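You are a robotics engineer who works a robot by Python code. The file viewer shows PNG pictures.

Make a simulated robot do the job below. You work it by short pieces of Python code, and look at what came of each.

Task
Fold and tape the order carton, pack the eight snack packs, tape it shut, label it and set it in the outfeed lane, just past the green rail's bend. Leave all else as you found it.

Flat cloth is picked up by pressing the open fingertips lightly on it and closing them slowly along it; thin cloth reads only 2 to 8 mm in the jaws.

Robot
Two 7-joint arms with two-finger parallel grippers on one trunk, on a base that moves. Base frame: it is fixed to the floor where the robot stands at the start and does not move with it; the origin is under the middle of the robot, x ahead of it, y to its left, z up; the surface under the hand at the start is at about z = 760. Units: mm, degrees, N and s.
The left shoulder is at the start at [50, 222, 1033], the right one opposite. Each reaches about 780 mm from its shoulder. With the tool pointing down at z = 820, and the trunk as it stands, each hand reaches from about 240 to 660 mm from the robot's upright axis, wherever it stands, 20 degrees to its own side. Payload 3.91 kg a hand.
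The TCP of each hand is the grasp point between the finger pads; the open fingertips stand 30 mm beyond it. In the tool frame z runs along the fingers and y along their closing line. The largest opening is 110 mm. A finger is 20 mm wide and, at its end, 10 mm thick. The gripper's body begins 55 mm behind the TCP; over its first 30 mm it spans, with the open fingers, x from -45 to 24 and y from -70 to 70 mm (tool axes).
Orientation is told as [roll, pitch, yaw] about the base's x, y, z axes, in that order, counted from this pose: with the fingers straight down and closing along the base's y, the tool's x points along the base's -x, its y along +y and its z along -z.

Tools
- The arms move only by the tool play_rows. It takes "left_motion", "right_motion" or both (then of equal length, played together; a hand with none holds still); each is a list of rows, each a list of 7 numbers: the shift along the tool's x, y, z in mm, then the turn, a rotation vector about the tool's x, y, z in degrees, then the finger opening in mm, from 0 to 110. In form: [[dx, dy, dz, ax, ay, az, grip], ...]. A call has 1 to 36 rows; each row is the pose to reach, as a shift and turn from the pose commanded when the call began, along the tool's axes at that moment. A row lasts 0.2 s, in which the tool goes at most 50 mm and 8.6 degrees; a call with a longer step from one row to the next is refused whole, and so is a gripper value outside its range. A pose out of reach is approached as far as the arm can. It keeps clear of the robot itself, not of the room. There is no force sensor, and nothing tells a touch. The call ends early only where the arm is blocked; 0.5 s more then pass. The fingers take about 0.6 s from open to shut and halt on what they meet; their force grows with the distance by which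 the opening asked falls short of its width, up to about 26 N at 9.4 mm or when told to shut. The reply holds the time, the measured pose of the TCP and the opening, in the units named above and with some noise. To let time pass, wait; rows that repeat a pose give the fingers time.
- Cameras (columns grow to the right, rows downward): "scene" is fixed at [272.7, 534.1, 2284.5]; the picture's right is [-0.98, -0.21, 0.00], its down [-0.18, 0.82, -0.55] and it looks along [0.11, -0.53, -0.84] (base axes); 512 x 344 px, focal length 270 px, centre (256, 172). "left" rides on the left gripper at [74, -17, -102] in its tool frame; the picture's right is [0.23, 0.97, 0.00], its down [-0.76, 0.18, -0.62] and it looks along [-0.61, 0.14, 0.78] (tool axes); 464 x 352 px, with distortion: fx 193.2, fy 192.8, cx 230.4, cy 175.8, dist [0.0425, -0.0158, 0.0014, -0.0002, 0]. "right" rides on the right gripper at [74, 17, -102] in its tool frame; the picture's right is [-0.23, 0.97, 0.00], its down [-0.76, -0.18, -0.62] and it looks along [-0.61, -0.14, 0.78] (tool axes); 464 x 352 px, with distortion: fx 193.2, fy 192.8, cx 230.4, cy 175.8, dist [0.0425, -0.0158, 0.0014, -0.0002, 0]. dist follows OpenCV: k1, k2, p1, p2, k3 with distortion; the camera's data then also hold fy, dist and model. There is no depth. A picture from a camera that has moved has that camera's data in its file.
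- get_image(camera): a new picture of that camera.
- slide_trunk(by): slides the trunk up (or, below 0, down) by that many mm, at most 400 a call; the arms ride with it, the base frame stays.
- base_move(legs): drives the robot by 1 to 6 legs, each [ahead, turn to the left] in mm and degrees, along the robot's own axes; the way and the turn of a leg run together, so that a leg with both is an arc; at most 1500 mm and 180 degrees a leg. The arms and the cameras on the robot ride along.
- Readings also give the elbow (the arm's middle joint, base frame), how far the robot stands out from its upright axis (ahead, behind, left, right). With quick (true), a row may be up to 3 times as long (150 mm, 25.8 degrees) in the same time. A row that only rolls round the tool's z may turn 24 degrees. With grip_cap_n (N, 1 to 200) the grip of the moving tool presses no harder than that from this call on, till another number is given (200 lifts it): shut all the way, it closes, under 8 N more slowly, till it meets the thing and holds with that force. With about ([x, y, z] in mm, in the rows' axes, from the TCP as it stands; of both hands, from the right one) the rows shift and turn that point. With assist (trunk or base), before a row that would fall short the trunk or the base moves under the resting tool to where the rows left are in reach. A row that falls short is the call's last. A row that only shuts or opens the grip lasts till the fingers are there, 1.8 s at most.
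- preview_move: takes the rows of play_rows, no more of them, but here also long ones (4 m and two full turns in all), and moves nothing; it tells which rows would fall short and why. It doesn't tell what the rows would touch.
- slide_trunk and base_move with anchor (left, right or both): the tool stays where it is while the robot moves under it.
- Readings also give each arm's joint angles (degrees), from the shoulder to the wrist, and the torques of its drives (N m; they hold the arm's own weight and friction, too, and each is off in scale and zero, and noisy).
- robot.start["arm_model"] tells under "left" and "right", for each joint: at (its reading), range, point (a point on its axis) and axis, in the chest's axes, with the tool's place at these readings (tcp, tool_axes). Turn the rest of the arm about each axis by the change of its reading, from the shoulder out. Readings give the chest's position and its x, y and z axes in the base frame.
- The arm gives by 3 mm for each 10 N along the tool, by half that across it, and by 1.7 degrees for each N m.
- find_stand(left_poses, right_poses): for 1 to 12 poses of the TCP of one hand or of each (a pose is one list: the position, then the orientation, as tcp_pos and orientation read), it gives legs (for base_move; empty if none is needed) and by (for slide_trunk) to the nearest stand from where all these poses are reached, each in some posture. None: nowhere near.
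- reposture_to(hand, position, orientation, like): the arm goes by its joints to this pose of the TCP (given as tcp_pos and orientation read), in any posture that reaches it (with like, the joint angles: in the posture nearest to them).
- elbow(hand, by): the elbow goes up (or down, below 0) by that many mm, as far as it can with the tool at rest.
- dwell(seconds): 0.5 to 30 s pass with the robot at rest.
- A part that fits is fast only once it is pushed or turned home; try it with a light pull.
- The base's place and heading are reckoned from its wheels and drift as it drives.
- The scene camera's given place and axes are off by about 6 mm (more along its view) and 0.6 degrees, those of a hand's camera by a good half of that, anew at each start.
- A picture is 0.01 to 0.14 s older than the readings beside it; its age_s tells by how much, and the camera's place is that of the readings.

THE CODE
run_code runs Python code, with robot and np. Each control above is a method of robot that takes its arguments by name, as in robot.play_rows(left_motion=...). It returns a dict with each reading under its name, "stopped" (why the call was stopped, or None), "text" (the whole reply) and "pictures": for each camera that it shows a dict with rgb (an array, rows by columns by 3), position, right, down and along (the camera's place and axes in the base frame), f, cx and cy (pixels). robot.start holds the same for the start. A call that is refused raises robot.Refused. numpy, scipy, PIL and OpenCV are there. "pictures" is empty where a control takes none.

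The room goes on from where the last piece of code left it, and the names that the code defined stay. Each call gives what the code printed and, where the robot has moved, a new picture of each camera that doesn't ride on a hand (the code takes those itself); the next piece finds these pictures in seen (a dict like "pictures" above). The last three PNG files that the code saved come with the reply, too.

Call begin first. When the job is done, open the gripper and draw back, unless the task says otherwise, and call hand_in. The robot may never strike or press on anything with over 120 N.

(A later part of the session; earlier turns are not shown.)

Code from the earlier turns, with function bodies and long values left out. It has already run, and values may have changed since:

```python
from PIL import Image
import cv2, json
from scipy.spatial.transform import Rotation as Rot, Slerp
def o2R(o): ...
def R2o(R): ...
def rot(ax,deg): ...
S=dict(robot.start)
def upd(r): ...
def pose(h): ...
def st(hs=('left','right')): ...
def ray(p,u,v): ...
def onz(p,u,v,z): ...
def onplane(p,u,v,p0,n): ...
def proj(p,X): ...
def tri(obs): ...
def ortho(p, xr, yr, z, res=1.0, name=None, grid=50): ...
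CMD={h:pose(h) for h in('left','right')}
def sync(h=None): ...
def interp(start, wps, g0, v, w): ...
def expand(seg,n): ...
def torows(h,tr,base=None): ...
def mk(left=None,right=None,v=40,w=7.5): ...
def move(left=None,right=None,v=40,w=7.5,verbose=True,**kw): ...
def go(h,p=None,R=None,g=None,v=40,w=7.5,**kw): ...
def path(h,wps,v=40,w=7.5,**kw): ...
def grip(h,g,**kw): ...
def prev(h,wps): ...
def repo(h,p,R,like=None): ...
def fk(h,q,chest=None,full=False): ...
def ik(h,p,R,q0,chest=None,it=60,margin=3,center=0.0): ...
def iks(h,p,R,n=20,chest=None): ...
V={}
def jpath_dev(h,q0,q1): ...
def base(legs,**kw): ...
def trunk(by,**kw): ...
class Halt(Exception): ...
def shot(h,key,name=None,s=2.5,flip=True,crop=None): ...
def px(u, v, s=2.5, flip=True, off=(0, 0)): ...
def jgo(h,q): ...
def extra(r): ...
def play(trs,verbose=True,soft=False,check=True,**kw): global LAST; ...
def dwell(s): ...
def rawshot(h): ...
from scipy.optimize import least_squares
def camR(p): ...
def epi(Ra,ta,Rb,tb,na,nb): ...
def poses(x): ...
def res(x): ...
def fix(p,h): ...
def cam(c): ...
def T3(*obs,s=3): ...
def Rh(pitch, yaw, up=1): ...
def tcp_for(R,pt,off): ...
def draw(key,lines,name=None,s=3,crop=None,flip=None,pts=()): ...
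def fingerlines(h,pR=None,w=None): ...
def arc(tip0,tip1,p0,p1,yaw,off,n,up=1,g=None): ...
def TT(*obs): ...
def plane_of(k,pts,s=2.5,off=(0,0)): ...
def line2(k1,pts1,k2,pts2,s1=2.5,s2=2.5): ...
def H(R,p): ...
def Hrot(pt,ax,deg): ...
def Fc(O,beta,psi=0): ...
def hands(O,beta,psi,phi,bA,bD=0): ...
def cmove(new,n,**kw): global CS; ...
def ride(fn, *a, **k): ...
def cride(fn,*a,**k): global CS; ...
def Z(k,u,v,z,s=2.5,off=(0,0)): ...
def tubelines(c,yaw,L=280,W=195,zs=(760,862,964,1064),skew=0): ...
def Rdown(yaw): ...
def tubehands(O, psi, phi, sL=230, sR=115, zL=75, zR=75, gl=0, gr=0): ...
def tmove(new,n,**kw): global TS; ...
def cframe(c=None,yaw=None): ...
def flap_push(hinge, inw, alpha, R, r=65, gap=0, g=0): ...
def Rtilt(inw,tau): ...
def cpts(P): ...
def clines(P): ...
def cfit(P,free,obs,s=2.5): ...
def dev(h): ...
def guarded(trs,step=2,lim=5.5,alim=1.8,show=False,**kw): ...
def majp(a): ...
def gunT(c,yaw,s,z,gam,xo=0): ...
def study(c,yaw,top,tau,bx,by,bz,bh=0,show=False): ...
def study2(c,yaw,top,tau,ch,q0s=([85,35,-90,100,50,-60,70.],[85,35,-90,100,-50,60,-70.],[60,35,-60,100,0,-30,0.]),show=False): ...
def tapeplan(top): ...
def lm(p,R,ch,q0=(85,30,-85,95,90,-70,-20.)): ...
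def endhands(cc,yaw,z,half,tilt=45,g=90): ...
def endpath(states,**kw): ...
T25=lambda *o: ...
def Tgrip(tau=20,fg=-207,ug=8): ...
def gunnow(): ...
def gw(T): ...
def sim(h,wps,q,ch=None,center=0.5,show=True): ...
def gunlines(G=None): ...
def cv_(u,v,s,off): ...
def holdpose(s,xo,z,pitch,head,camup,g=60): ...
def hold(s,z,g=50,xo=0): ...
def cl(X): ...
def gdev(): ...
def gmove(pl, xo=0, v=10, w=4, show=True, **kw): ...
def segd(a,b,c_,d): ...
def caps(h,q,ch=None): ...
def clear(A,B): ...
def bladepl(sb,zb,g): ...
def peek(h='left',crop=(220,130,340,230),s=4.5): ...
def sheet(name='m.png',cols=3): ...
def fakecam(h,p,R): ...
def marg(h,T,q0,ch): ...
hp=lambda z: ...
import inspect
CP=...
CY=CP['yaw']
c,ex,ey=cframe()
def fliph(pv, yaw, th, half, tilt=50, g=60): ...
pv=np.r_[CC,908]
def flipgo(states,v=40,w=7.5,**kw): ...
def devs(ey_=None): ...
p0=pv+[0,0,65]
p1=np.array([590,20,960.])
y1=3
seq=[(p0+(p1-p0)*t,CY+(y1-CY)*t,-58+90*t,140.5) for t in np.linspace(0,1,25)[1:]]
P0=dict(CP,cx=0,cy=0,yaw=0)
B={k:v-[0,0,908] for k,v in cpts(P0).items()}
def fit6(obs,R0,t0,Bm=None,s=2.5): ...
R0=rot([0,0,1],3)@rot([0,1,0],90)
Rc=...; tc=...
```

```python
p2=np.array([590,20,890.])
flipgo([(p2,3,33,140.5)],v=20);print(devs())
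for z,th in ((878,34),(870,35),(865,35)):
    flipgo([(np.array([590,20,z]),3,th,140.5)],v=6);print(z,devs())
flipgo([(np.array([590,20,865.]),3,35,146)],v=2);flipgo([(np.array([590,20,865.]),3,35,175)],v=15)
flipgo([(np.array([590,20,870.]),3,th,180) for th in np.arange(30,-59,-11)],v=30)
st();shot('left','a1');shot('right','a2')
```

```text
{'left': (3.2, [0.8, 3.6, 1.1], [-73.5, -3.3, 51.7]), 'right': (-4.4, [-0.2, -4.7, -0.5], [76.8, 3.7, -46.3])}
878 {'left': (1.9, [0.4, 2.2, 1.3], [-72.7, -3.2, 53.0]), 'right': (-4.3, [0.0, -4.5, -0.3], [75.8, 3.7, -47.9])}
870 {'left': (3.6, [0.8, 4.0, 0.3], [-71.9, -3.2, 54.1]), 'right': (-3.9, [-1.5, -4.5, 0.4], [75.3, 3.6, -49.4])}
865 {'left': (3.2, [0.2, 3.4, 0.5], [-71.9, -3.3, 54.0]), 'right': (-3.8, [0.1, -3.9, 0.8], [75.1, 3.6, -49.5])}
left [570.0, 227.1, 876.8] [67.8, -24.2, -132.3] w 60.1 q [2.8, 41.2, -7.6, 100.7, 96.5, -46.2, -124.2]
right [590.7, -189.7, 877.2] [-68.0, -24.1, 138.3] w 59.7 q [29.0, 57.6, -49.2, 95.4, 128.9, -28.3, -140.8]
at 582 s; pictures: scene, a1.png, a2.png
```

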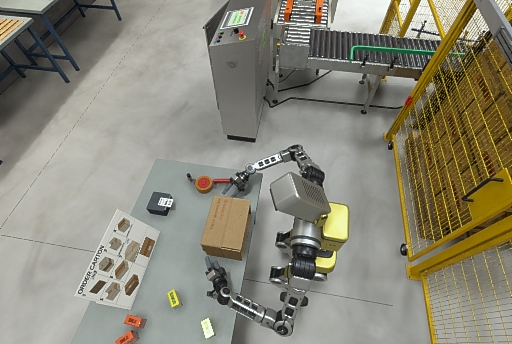

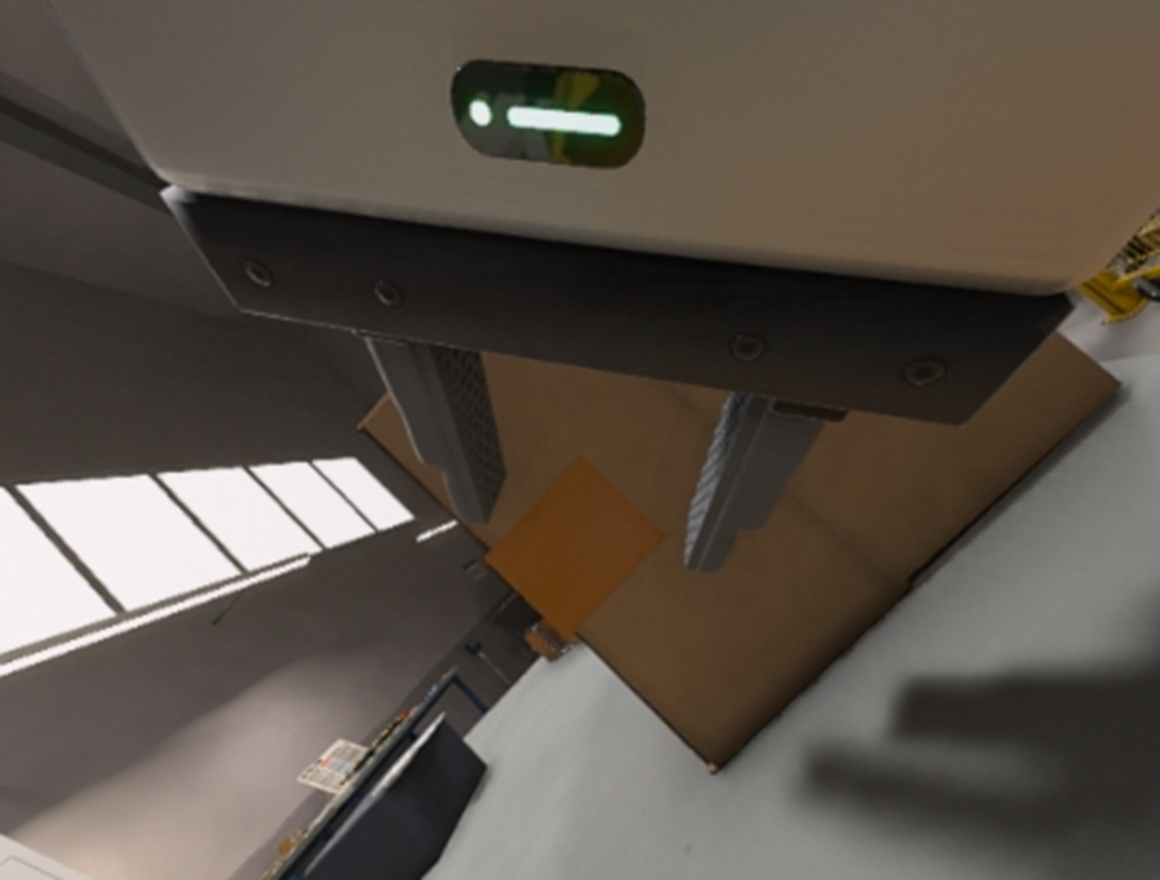

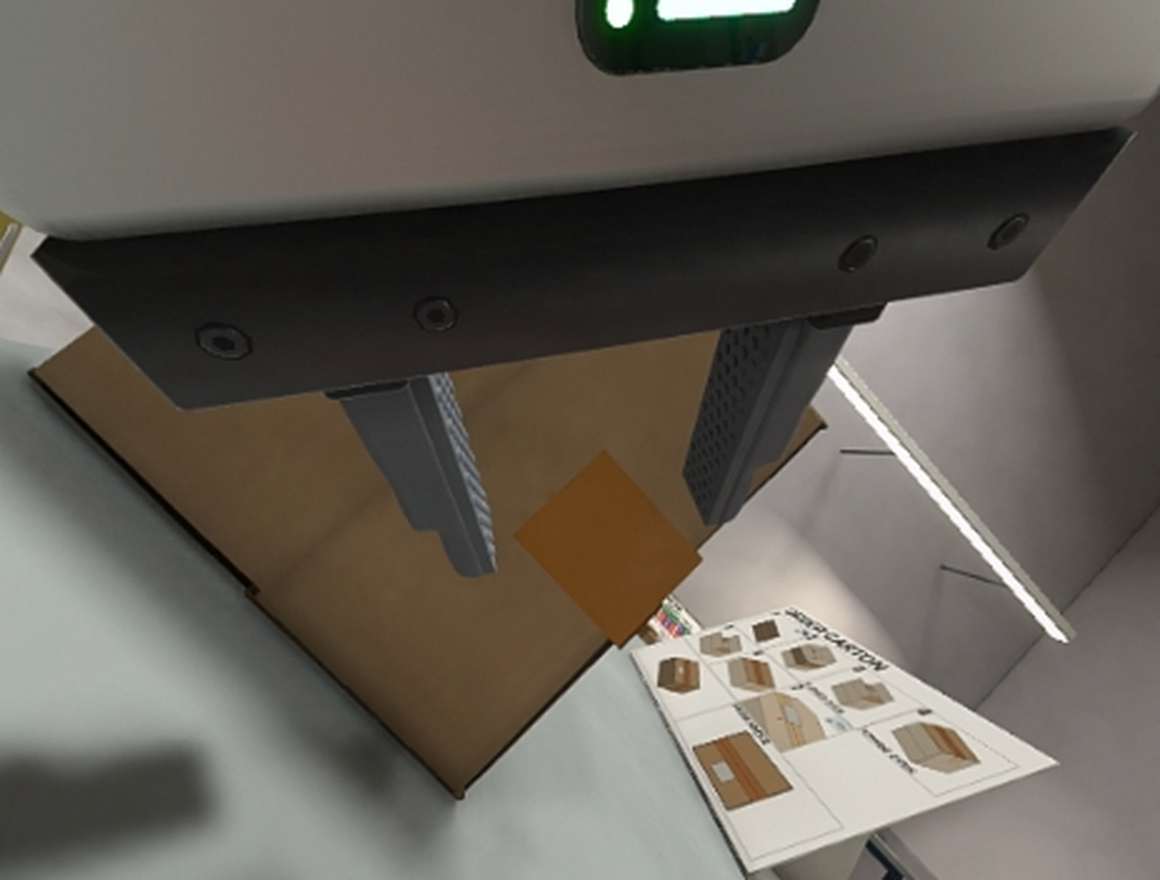

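```python
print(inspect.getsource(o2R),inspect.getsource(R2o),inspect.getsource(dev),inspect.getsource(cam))
import types
used={}
def names(co):
    s=set(co.co_names)
    for k in co.co_consts:
        if isinstance(k,types.CodeType): s|=names(k)
    return s
for n,f in list(globals().items()):
    if isinstance(f,types.FunctionType):
        for g_ in names(f.__code__):
            if g_ in globals() and not isinstance(globals()[g_],(types.FunctionType,types.ModuleType,type)): used.setdefault(g_,[]).append(n)
print({k:v[:4] for k,v in used.items()})
```

```text
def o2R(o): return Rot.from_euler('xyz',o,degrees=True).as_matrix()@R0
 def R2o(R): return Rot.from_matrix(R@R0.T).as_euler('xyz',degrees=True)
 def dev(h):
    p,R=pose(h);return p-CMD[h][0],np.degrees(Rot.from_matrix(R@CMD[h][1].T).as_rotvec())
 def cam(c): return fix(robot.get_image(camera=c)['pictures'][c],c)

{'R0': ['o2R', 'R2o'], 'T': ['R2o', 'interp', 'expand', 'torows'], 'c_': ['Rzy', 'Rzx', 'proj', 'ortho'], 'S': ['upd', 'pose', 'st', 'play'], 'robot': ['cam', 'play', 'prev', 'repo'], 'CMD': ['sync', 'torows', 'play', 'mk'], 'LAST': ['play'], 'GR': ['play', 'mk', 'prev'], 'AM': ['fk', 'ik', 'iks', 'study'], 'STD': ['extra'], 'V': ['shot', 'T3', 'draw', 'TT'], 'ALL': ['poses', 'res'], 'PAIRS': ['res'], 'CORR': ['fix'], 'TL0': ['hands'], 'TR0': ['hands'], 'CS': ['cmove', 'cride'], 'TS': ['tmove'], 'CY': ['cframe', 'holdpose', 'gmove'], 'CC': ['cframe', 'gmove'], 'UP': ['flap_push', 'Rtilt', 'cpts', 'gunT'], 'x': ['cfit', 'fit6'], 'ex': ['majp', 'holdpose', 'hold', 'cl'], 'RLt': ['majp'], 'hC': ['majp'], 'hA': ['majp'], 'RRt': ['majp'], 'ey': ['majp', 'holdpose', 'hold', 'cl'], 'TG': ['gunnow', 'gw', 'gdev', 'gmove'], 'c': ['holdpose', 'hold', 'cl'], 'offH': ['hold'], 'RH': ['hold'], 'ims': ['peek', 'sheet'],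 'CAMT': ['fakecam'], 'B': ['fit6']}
at 582 s; pictures: none, as the robot has not moved
```

```python
R0=np.diag([-1.,1,-1]);print(devs())
Rq=rot([0,0,1],3)@rot([0,1,0],90)
Rc,tc=fit6([('a1','mh_fl',714,768),('a1','low_fl',912,583),('a1','mh_nl',362,427),('a1','foot_fl',1120,384),('a2','mh_fr',460,796),('a2','low_fr',250,594),('a2','mh_nr',824,425),('a2','foot_fr',31,372)],Rq,np.array([590,20,861.]))
print(tc)
```

```text
{'left': (-0.8, [0.2, -0.8, 1.0], [0.0, 0.4, -0.1]), 'right': (-0.5, [-0.9, -0.9, 1.4], [0.0, 0.2, 0.0])}
drot [ 0.5  0.4 -0.3] dt [ 0.7 -0.2  1.5] res [1.2 3.  2.1 2.8 2.6 2.1 2.1 3. ]
[590.7  19.8 862.5]
at 582 s; pictures: none, as the robot has not moved
```

```python
pv=np.array([583,19.4,861.]);yw=2.7
flipgo([(pv,yw,-58,160,50,80)],v=20)
for hf in (146,143,140):
    flipgo([(pv,yw,-58,hf,50,80)],v=8);print(hf,devs())
flipgo([(pv+[0,0,65],yw,-58,140,50,80)],v=15);print(devs())
p0=pv+[0,0,65];p1=np.array([560,50,915.]);y1=0
seq=[(p0+(p1-p0)*t,yw+(y1-yw)*t,-58+90*t,140,50,80) for t in np.linspace(0,1,25)[1:]]
flipgo(seq,v=20,w=5);print(devs());st()
shot('left','a1');shot('right','a2')
```

```text
146 {'left': (-0.6, [0.1, -0.6, 0.6], [-0.1, 0.2, 0.4]), 'right': (-1.3, [-0.3, -1.5, 0.3], [0.0, 0.2, 0.3])}
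143 {'left': (1.6, [1.0, 2.0, 1.6], [-0.2, 0.2, 0.5]), 'right': (-2.6, [-0.5, -2.9, 1.3], [-0.2, 0.2, 0.4])}
140 {'left': (3.4, [1.9, 4.2, 0.9], [-0.3, 0.2, 0.7]), 'right': (-4.3, [-0.6, -4.7, 1.5], [-0.7, 0.1, 0.3])}
{'left': (3.5, [1.3, 4.1, 0.9], [-0.2, 0.2, 0.7]), 'right': (-4.0, [-0.9, -4.5, 0.4], [-0.7, 0.2, 0.3])}
{'left': (3.3, [1.3, 3.9, -0.7], [0.3, 0.0, 0.5]), 'right': (-4.5, [-1.9, -5.3, 1.7], [0.2, 0.3, 0.9])}
left [567.1, 222.5, 923.6] [-44.0, -40.2, -57.3] w 80.2 q [50.0, 37.0, -35.7, 63.1, 107.3, -106.6, -53.2]
right [563.9, -123.9, 926.0] [44.6, -40.5, 58.4] w 80.3 q [70.5, 39.6, -80.8, 70.2, 135.0, -81.0, -54.6]
at 592 s; pictures: scene, a1.png, a2.png
```

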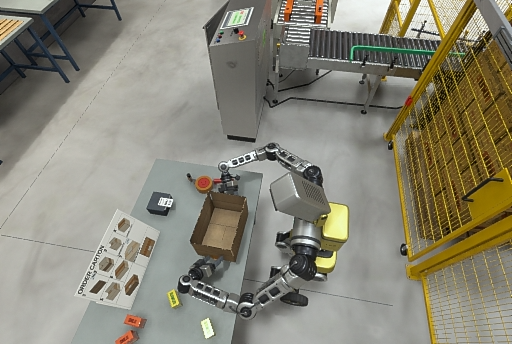

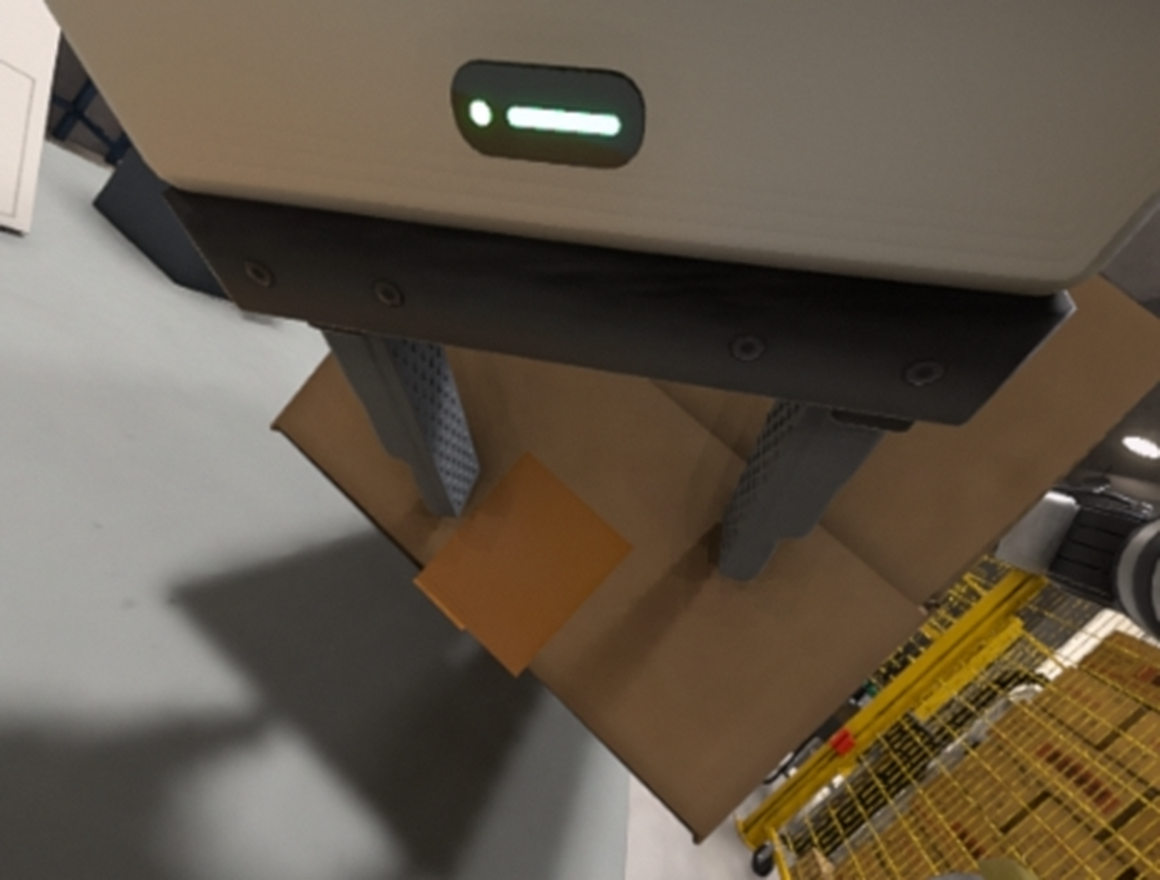

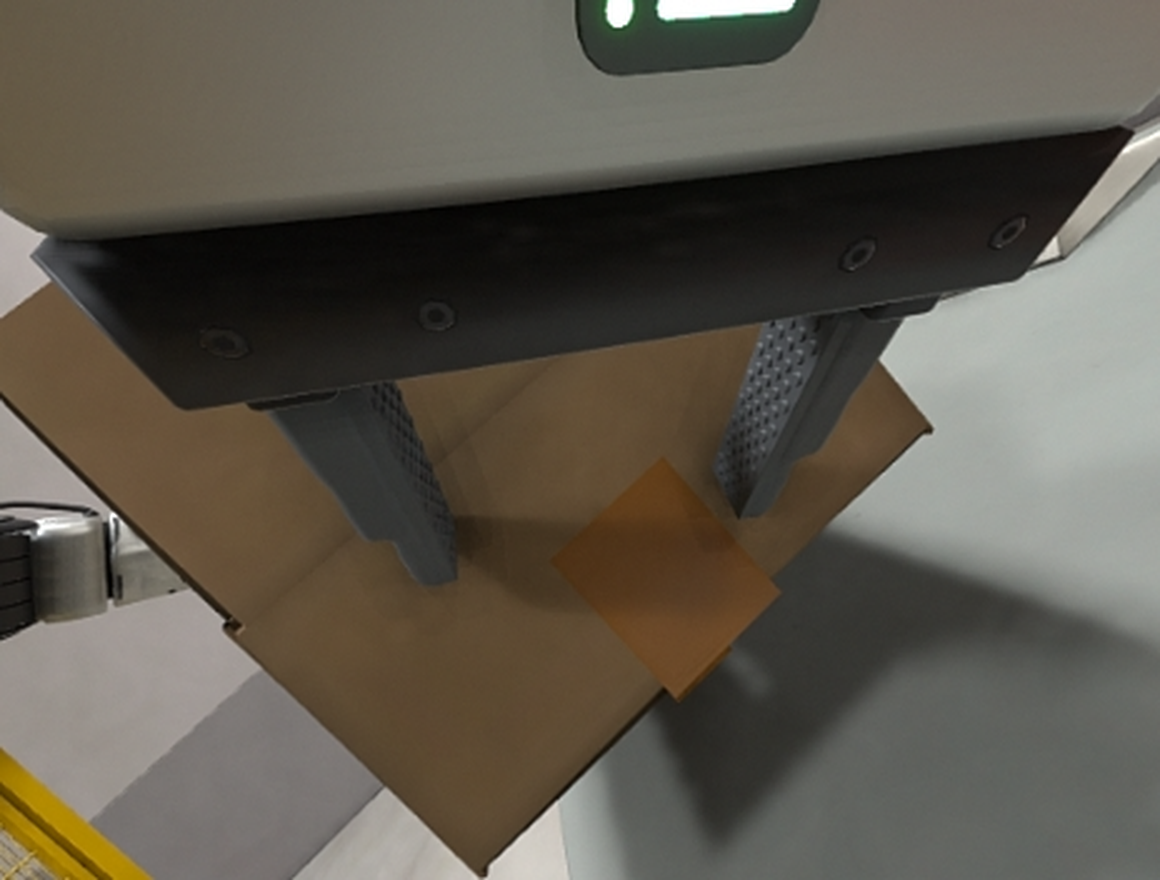

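```python
Rq=rot([0,1,0],180)
Rc,tc=fit6([('a1','mh_fl',698,840),('a1','low_fl',922,608),('a1','mh_nl',274,428),('a2','mh_fr',484,874),('a2','low_fr',232,628),('a2','mh_nr',930,430)],Rq,np.array([560,50,907.]))
for n in ('mh_fl','mh_fr','mh_nl','mh_nr'): print(n,(Rc@B[n]+tc).round(1))
for yy in (60,120,180):
  for i,h in enumerate(('left','right')):
    print(yy,h,end=' ');sim(h,[fliph(np.array([550,yy,830.]),0,32,140,50,80)[i]],S[h+'_joint angles'])
```

```text
drot [-0.1  1.5 -1.2] dt [ 1.9 -1.4 -0. ] res [4.6 2.  2.8 3.4 1.3 2.2]
mh_fl [463.8 185.2 852.2]
mh_fr [458.  -91.7 852.9]
mh_nl [662.8 188.7 847. ]
mh_nr [657.  -88.3 847.8]
60 left [556. 229. 839.] [  45.   35.  -40.   54.  105. -102.  -66.] elb [335. 385. 985.] 13
60 right [ 556. -109.  839.] [ 57.  34. -73.  64. 125. -79. -59.] elb [ 368. -373. 1017.] 36
120 left [556. 289. 839.] [  49.   37.  -40.   43.  104. -108.  -75.] elb [ 341.  393. 1001.] 7
120 right [556. -49. 839.] [ 58.  28. -74.  64. 123. -74. -55.] elb [ 382. -342. 1011.] 41
180 left [556. 349. 839.] [  62.   36.  -64.   20.  115. -112.  -93.] elb [ 370.  386. 1039.] 3
180 right [556.  11. 839.] [ 59.  20. -75.  62. 121. -70. -51.] elb [ 396. -304. 1006.] 43
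at 592 s; pictures: none, as the robot has not moved
```

```python
flipgo([(np.array([552,100,870.]),0,30.5,140,50,80),(np.array([552,100,838.]),0,30.5,140,50,80)],v=20);print(devs())
for z in (831,827,825):
    flipgo([(np.array([552,100,z*1.]),0,30.5,140,50,80)],v=4);print(z,devs())
flipgo([(np.array([552,100,826.]),0,30.5,147,50,80)],v=2.5);flipgo([(np.array([552,100,830.]),0,25,170,50,80)],v=15)
flipgo([(np.array([545,100,900.]),0,0,180,45,80),(np.array([530,100,1010.]),0,-10,180,35,80)])
st();shot('left','a1');shot('right','a2')
```

```text
{'left': (3.3, [1.4, 3.9, 0.4], [0.5, 0.3, 0.4]), 'right': (-4.0, [-0.4, -4.3, 1.5], [-0.1, 0.5, 0.8])}
831 {'left': (3.4, [0.2, 3.7, -0.2], [0.5, 0.4, 0.4]), 'right': (-3.0, [-2.8, -4.0, 0.0], [-0.2, 0.5, 0.9])}
827 {'left': (4.0, [0.6, 4.4, 0.1], [0.3, 0.2, 0.5]), 'right': (-2.8, [-1.9, -3.5, 1.0], [-0.1, 0.6, 0.9])}
825 {'left': (4.9, [0.3, 5.3, 0.1], [0.4, 0.1, 0.4]), 'right': (-3.2, [0.1, -3.4, 1.6], [0.1, 0.4, 0.7])}
left [529.9, 306.0, 1029.0] [12.0, -34.6, -96.8] w 79.6 q [42.0, 65.2, -21.9, 100.7, 104.0, -91.9, -65.3]
right [526.7, -104.6, 1029.3] [-11.9, -34.4, 96.8] w 80.0 q [89.0, 54.4, -82.7, 113.8, 103.3, -61.7, -35.8]
at 600 s; pictures: scene, a1.png, a2.png
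```

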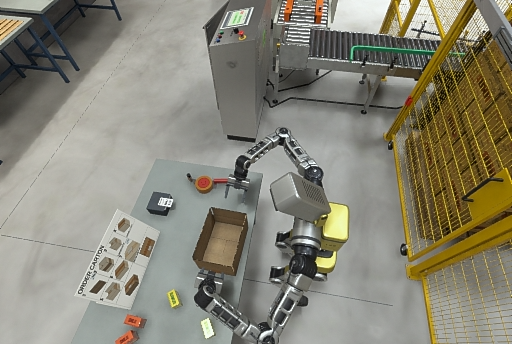

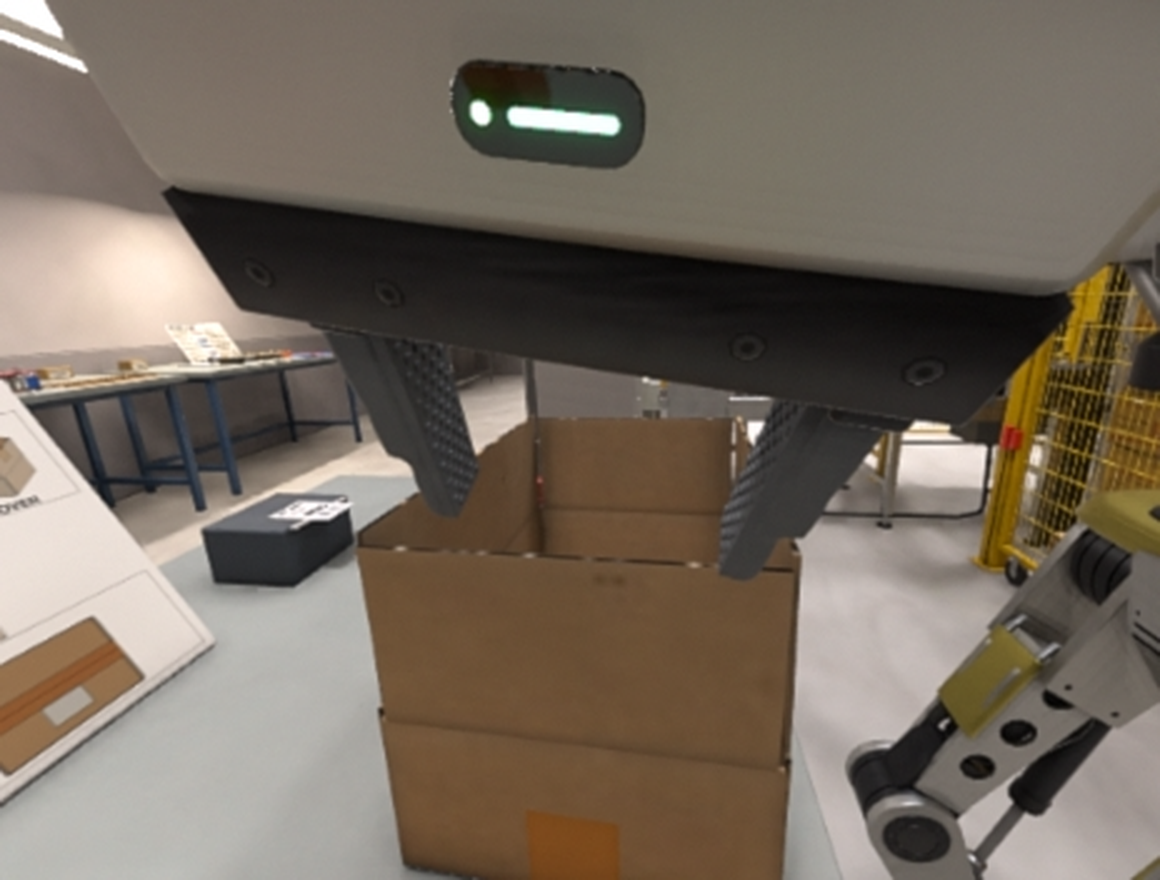

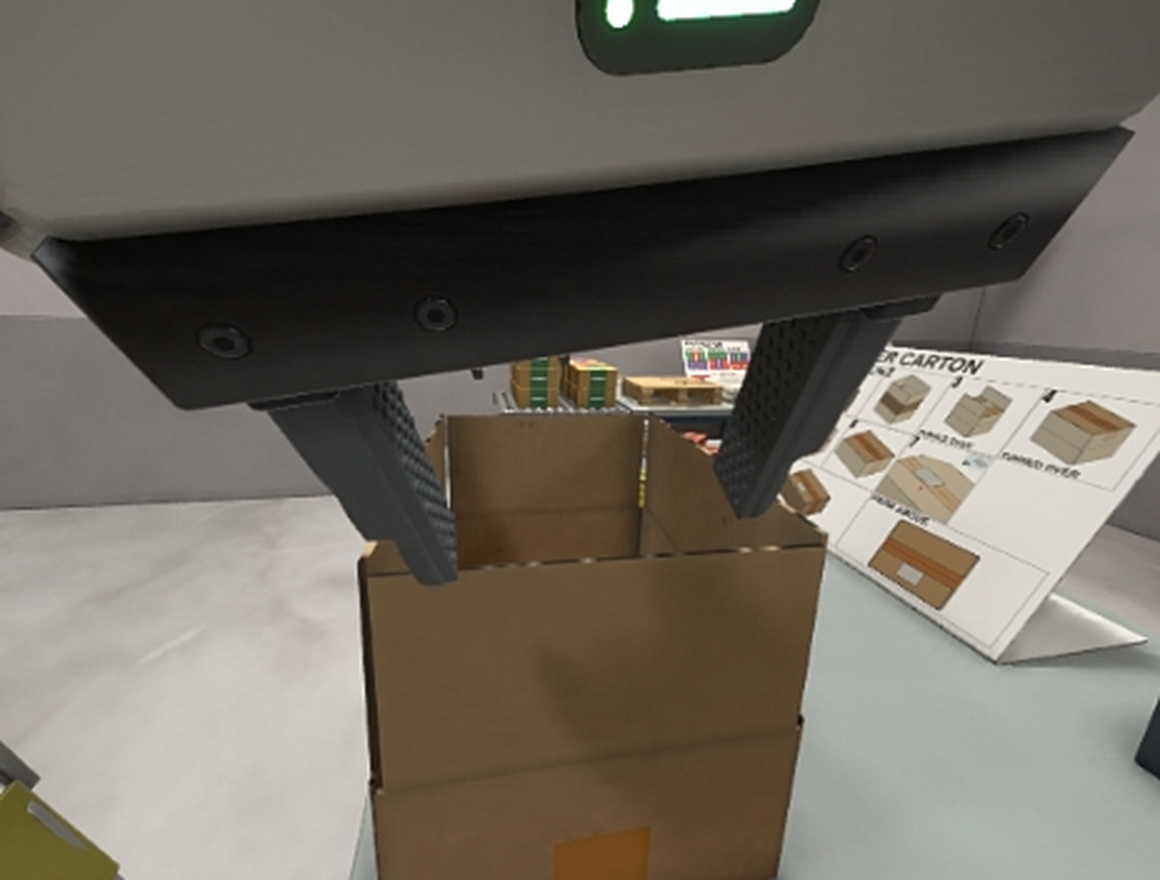

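```python
path('left',[((620,380,1060),o2R([0,-30,-45]),110),((760,360,1010),o2R([0,-22,-5]),110)])
shot('left','sh',s=4,crop=(90,150,380,352))
path('left',[((640,470,1020),o2R([0,0,20]),110)])
shot('left','k1')
path('left',[((520,520,1020),o2R([0,0,55]),110)])
shot('left','k2')
```

```text
left at [ 761.1  359.6 1011.1] o [ -0.4 -21.5  -4.8] w 110.1 err [ 1.1 -0.4  1.1] 0.6deg q [ 80  29 -44  39  53 -85  -4]
left at [ 640.1  470.7 1018.5] o [-0.4  0.1 20.1] w 110.1 err [ 0.1  0.7 -1.5] 0.4deg q [  78   43  -43   45   55 -110   12]
left at [ 520.7  520.3 1018.8] o [ 0.   0.4 55.2] w 110.1 err [ 0.7  0.3 -1.2] 0.4deg q [  64   72  -44   77   77 -109   55]
at 606 s; pictures: scene, sh.png, k1.png, k2.png
```

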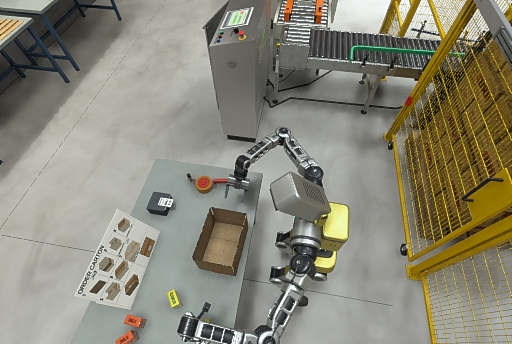

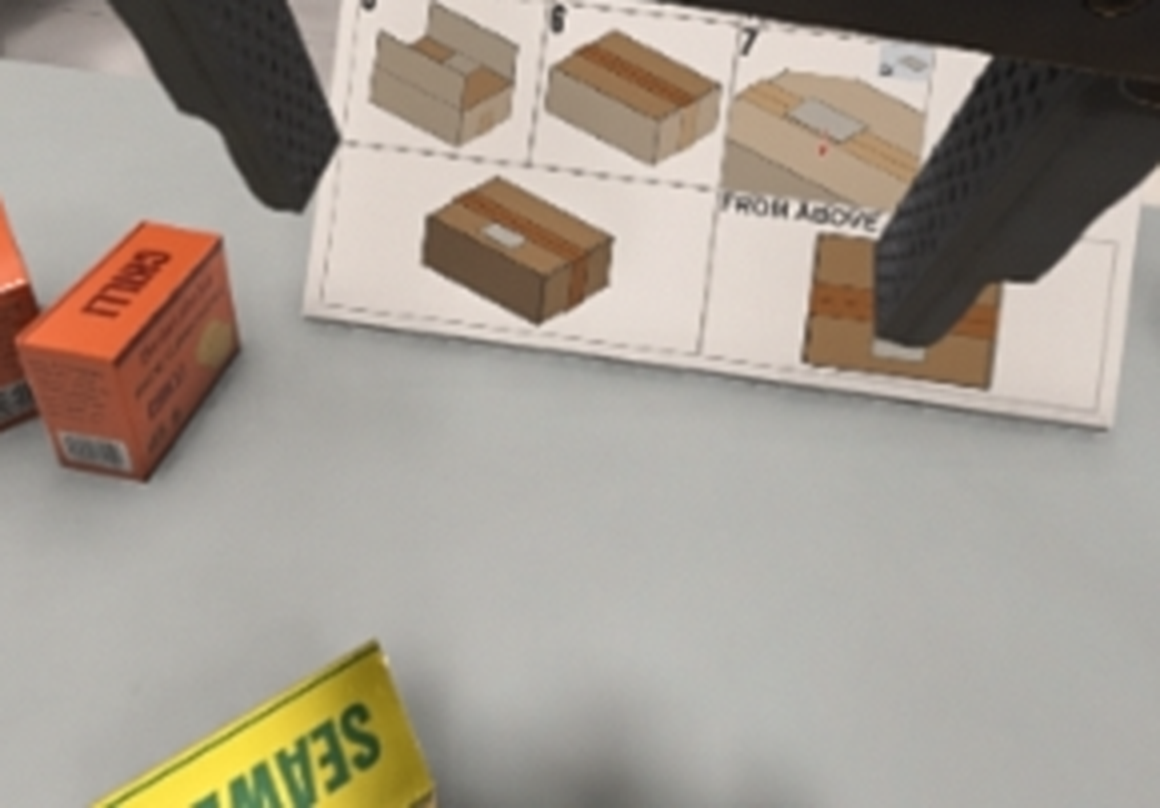

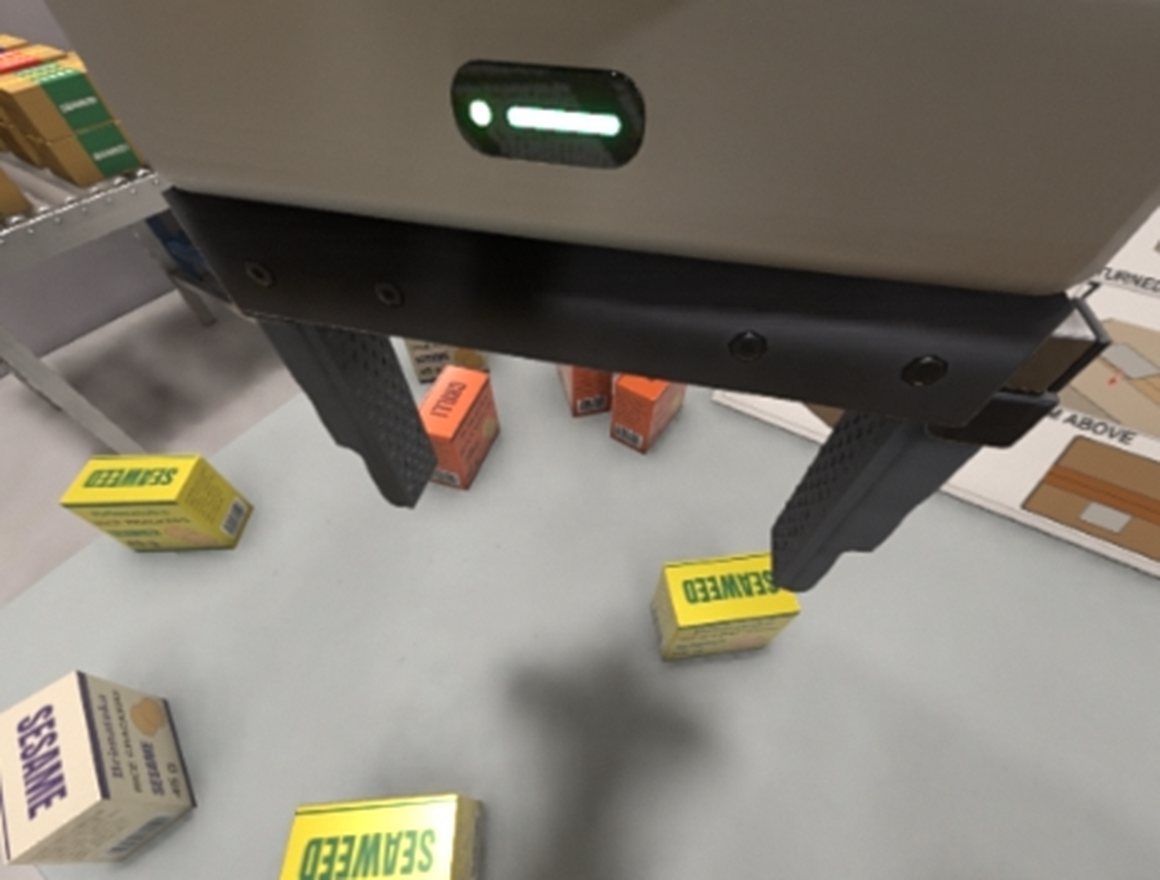

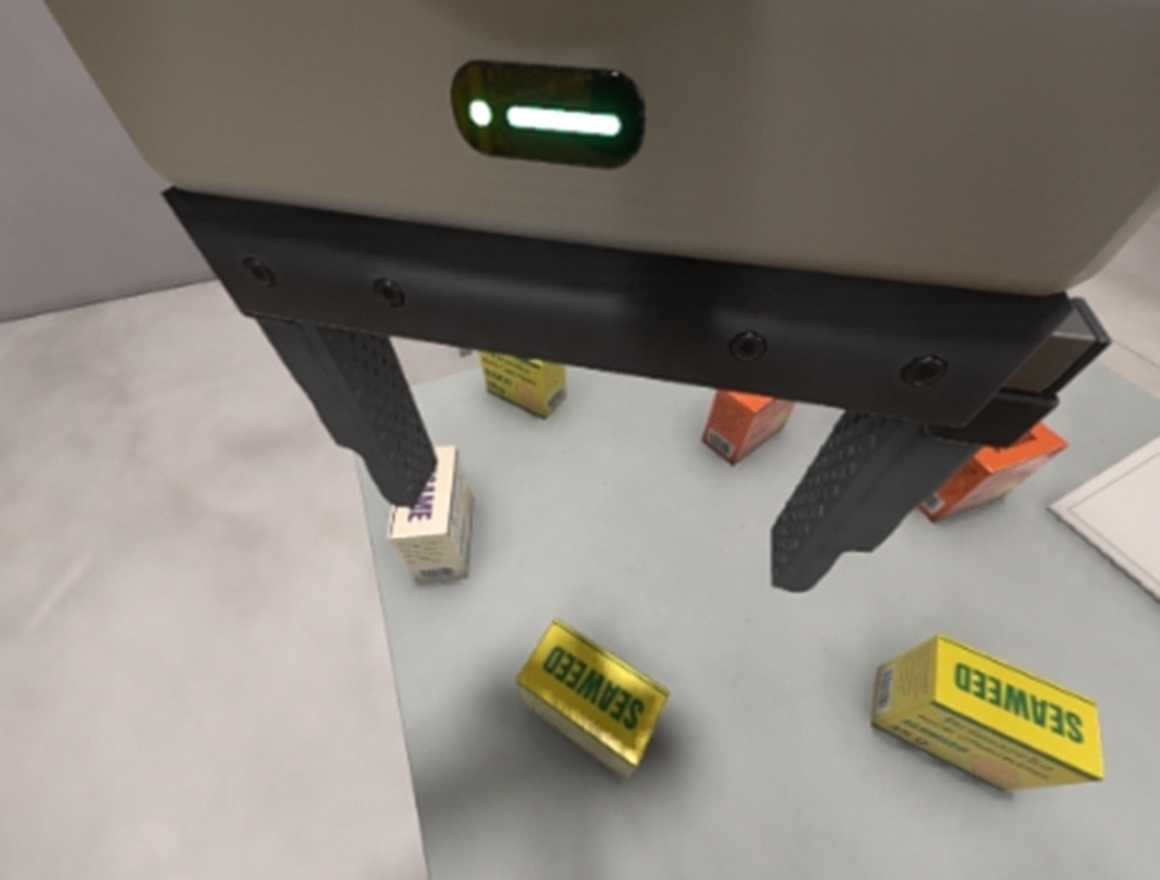

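```python
def boxpts(b,dims,z0=760):
    R=rot([0,0,1],b[2]);l,w,h=dims
    q=np.array([[sx*l/2,sy*w/2,0] for sx,sy in((1,1),(-1,1),(-1,-1),(1,-1))])@R.T+[b[0],b[1],z0]
    return q+[0,0,h],q
def boxlines(b,dims,z0=760):
    t,q=boxpts(b,dims,z0);return [list(t)+[t[0]],list(q)+[q[0]]]+[[t[i],q[i]] for i in range(4)]
def bfit(obs,dims,free=False,z0=760,s=2.5,init=None):
    # obs: (key,'t'/'b',u,v)
    G=np.array([Z(k,u,v,z0+(dims[2] if tb=='t' else 0),s) for k,tb,u,v in obs]);best=None
    uv=[np.array(px(u,v,s,'dist' in V[k])) for k,tb,u,v in obs]
    def res(x):
        t,q=boxpts(x[:3],x[3:] if free else dims,z0);out=[]
        for (k,tb,_,_),w in zip(obs,uv):
            d=proj(V[k],t if tb=='t' else q)-w;out.append(d[np.argmin((d**2).sum(1))])
        return np.concatenate(out)
    for yw_ in range(0,180,20):
      for d in ((0,0),(20,0),(-20,0),(0,20),(0,-20)):
        x0=np.r_[G.mean(0)[:2]+d,yw_] if init is None else np.r_[np.array(init[:2])+d,yw_]
        so=least_squares(res,np.r_[x0,dims] if free else x0,max_nfev=30)
        if best is None or so.cost<best.cost: best=so
    x=best.x;x[2]=(x[2]+90)%180-90;print(x.round(1),'res',np.abs(best.fun).reshape(-1,2).max(1).round(1));return x
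PK={}
PK['A']=bfit([('k2','t',940,635),('k2','t',1092,703),('k2','t',1103,777),('k2','t',930,704),('k2','b',872,724),('k2','b',878,667),('k1','t',665,563),('k1','t',672,629),('k1','t',800,612),('k1','b',663,660),('k1','b',760,649)],(85,40,70),True)
PK['B']=bfit([('k2','t',557,619),('k2','t',670,692),('k2','t',638,767),('k2','t',516,682),('k2','b',626,779),('k1','t',297,806),('k1','t',460,793)],(85,40,70),True)
PK['C']=bfit([('k1','t',78,672),('k1','t',107,797),('k1','t',10,864),('k1','b',166,701),('k1','b',195,807),('k1','b',123,861),('k2','t',455,447),('k2','t',447,534),('k2','t',388,538),('k2','b',465,578),('k2','b',417,581)],(85,40,70),True)
PK['D']=bfit([('k1','t',92,456),('k1','t',200,455),('k1','t',177,498),('k1','t',61,503),('k1','b',254,508),('k1','b',234,547),('k1','b',137,551),('k2','b',545,418),('k2','b',566,396),('k2','b',488,392)],(85,40,70),True)
```

```text
[720.4 417.2  40.6  38.1  73.2  74.1] res [0.9 0.6 1.3 2.  1.  0.4 1.1 3.  0.5 0.7 1.6]
[516.1 503.4  37.2  39.9  74.5  73.4] res [0.5 0.6 0.4 0.4 0.4 0.7 0.2]
[452.1 665.7 -15.9  38.4  73.5  71.4] res [0.2 0.9 0.1 0.4 0.5 0.6 0.4 0.3 0.5 1.1 0.3]
[563.1 800.5  36.2  37.4  74.3  73.5] res [0.8 0.1 0.6 0.3 0.6 0.6 0.3 0.5 0.2 0.5]
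at 606 s; pictures: none, as the robot has not moved
```

```python
PD=(38.5,74,73)
move(left=[((520,400,1080),o2R([0,-25,-20]),110),((500,180,1130),o2R([0,-52,-90]),110)],right=[((480,-170,1010),o2R([0,0,0]),86)])
k=shot('left','g1');pR,RR=pose('right')
# picture of the plane through the right TCP, in tool x (right) and -z (up)
def planepic(k,p0,e1,e2,r1,r2,res=0.4,name='pl.png',grid=20):
    a=np.arange(r1[0],r1[1],res);b=np.arange(r2[1],r2[0],-res);A_,B_=np.meshgrid(a,b)
    X=p0+A_[...,None]*e1+B_[...,None]*e2;uv=proj(k,X.reshape(-1,3)).reshape(*A_.shape,2).astype('float32')
    im=cv2.remap(k['rgb'].astype('uint8'),uv[...,0],uv[...,1],cv2.INTER_CUBIC);ov=im.copy()
    for t in np.arange(np.ceil(r1[0]/grid)*grid,r1[1],grid):
        u=int((t-r1[0])/res);cv2.line(ov,(u,0),(u,im.shape[0]),(0,255,255),1);[cv2.putText(I,str(int(t)),(u+2,12),0,0.4,(255,0,0),1) for I in(im,ov)]
    for t in np.arange(np.ceil(r2[0]/grid)*grid,r2[1],grid):
        v=int((r2[1]-t)/res);cv2.line(ov,(0,v),(im.shape[1],v),(0,255,255),1);[cv2.putText(I,str(int(t)),(2,v-2),0,0.4,(255,0,0),1) for I in(im,ov)]
    Image.fromarray(cv2.addWeighted(im,0.7,ov,0.3,0)).save(name)
planepic(k,pR,RR[:,0],-RR[:,2],(-120,160),(-40,280))
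```

```text
left at [ 501.1  178.7 1132. ] o [ -0.6 -52.3 -89.7] w 110.1 err [ 1.1 -1.3  2. ] 0.5deg q [ 63  58 -36 106 122 -85 -40]
right at [ 479.3 -170.7 1012.5] o [0.2 0.  0.2] w 85.8 err [-0.7 -0.7  2.5] 0.3deg q [101  49 -93 117  99 -91  68]
at 611 s; pictures: scene, g1.png, pl.png
```

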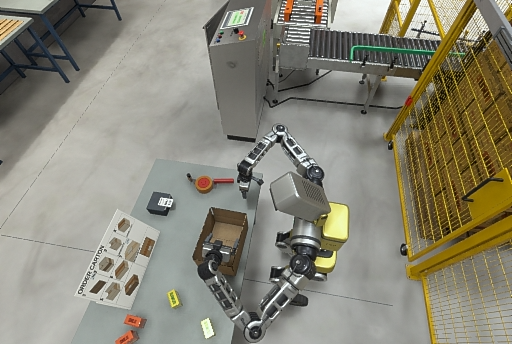

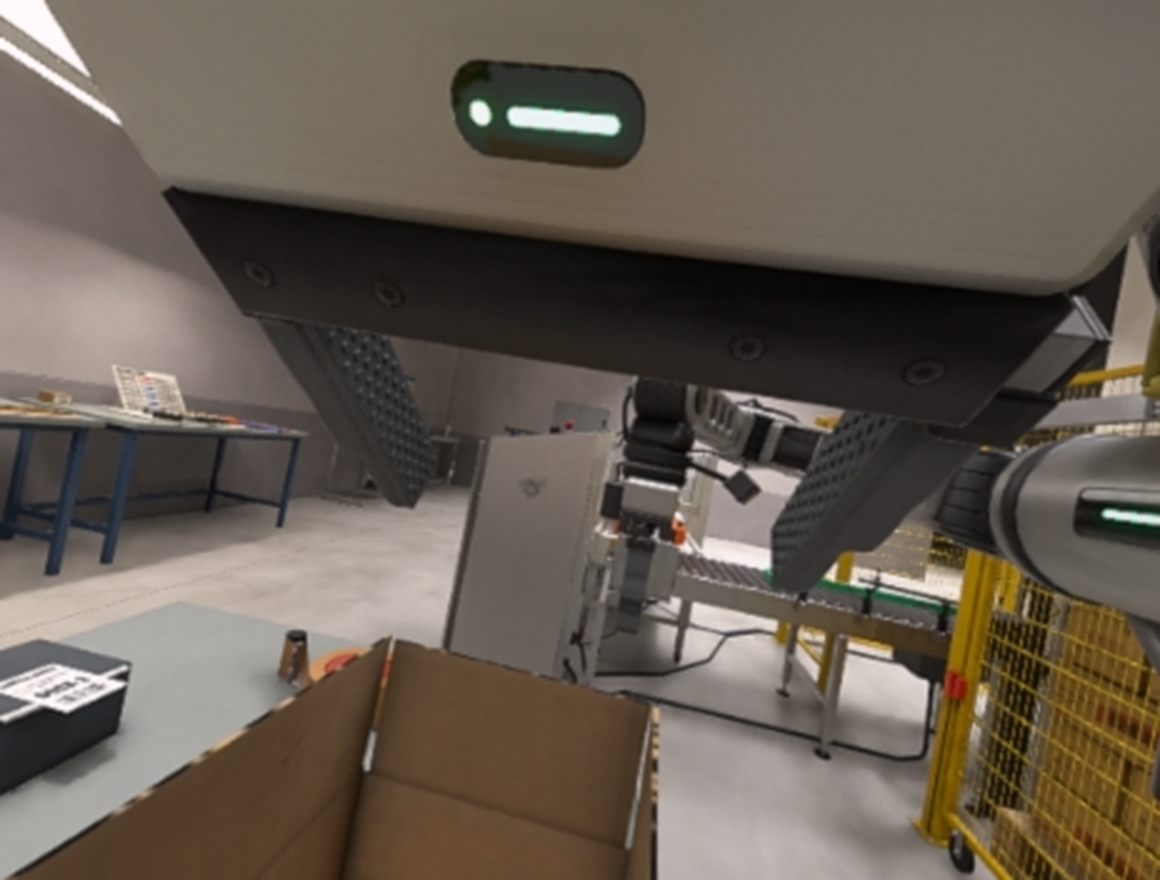

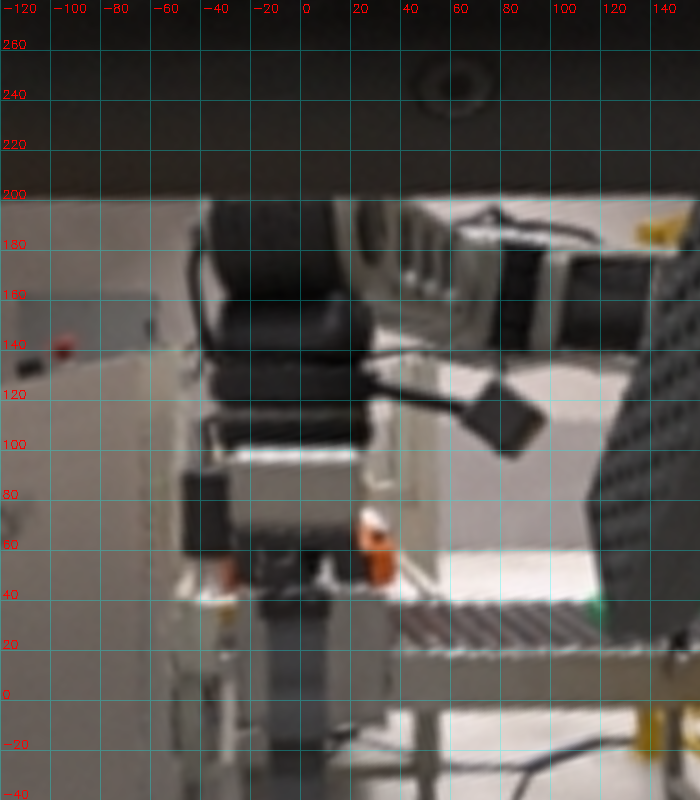

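```python
move(left=[((480,330,1080),o2R([0,-20,-60]),110),((400,400,1000),o2R([0,22,-50]),110)])
shot('left','g2')
move(left=[((400,450,1000),o2R([0,10,20]),110)])
shot('left','g3')
```

```text
left at [ 400.2  401.1 1001.1] o [  0.   21.7 -49.8] w 110.1 err [0.2 1.1 1.1] 0.4deg q [  85   81  -80  121   88 -116  -12]
left at [ 399.7  450.6 1000.1] o [-0.3  9.9 20.2] w 110.1 err [-0.3  0.6  0.1] 0.4deg q [  82   93  -76  109   99 -104   37]
at 616 s; pictures: scene, g2.png, g3.png
```

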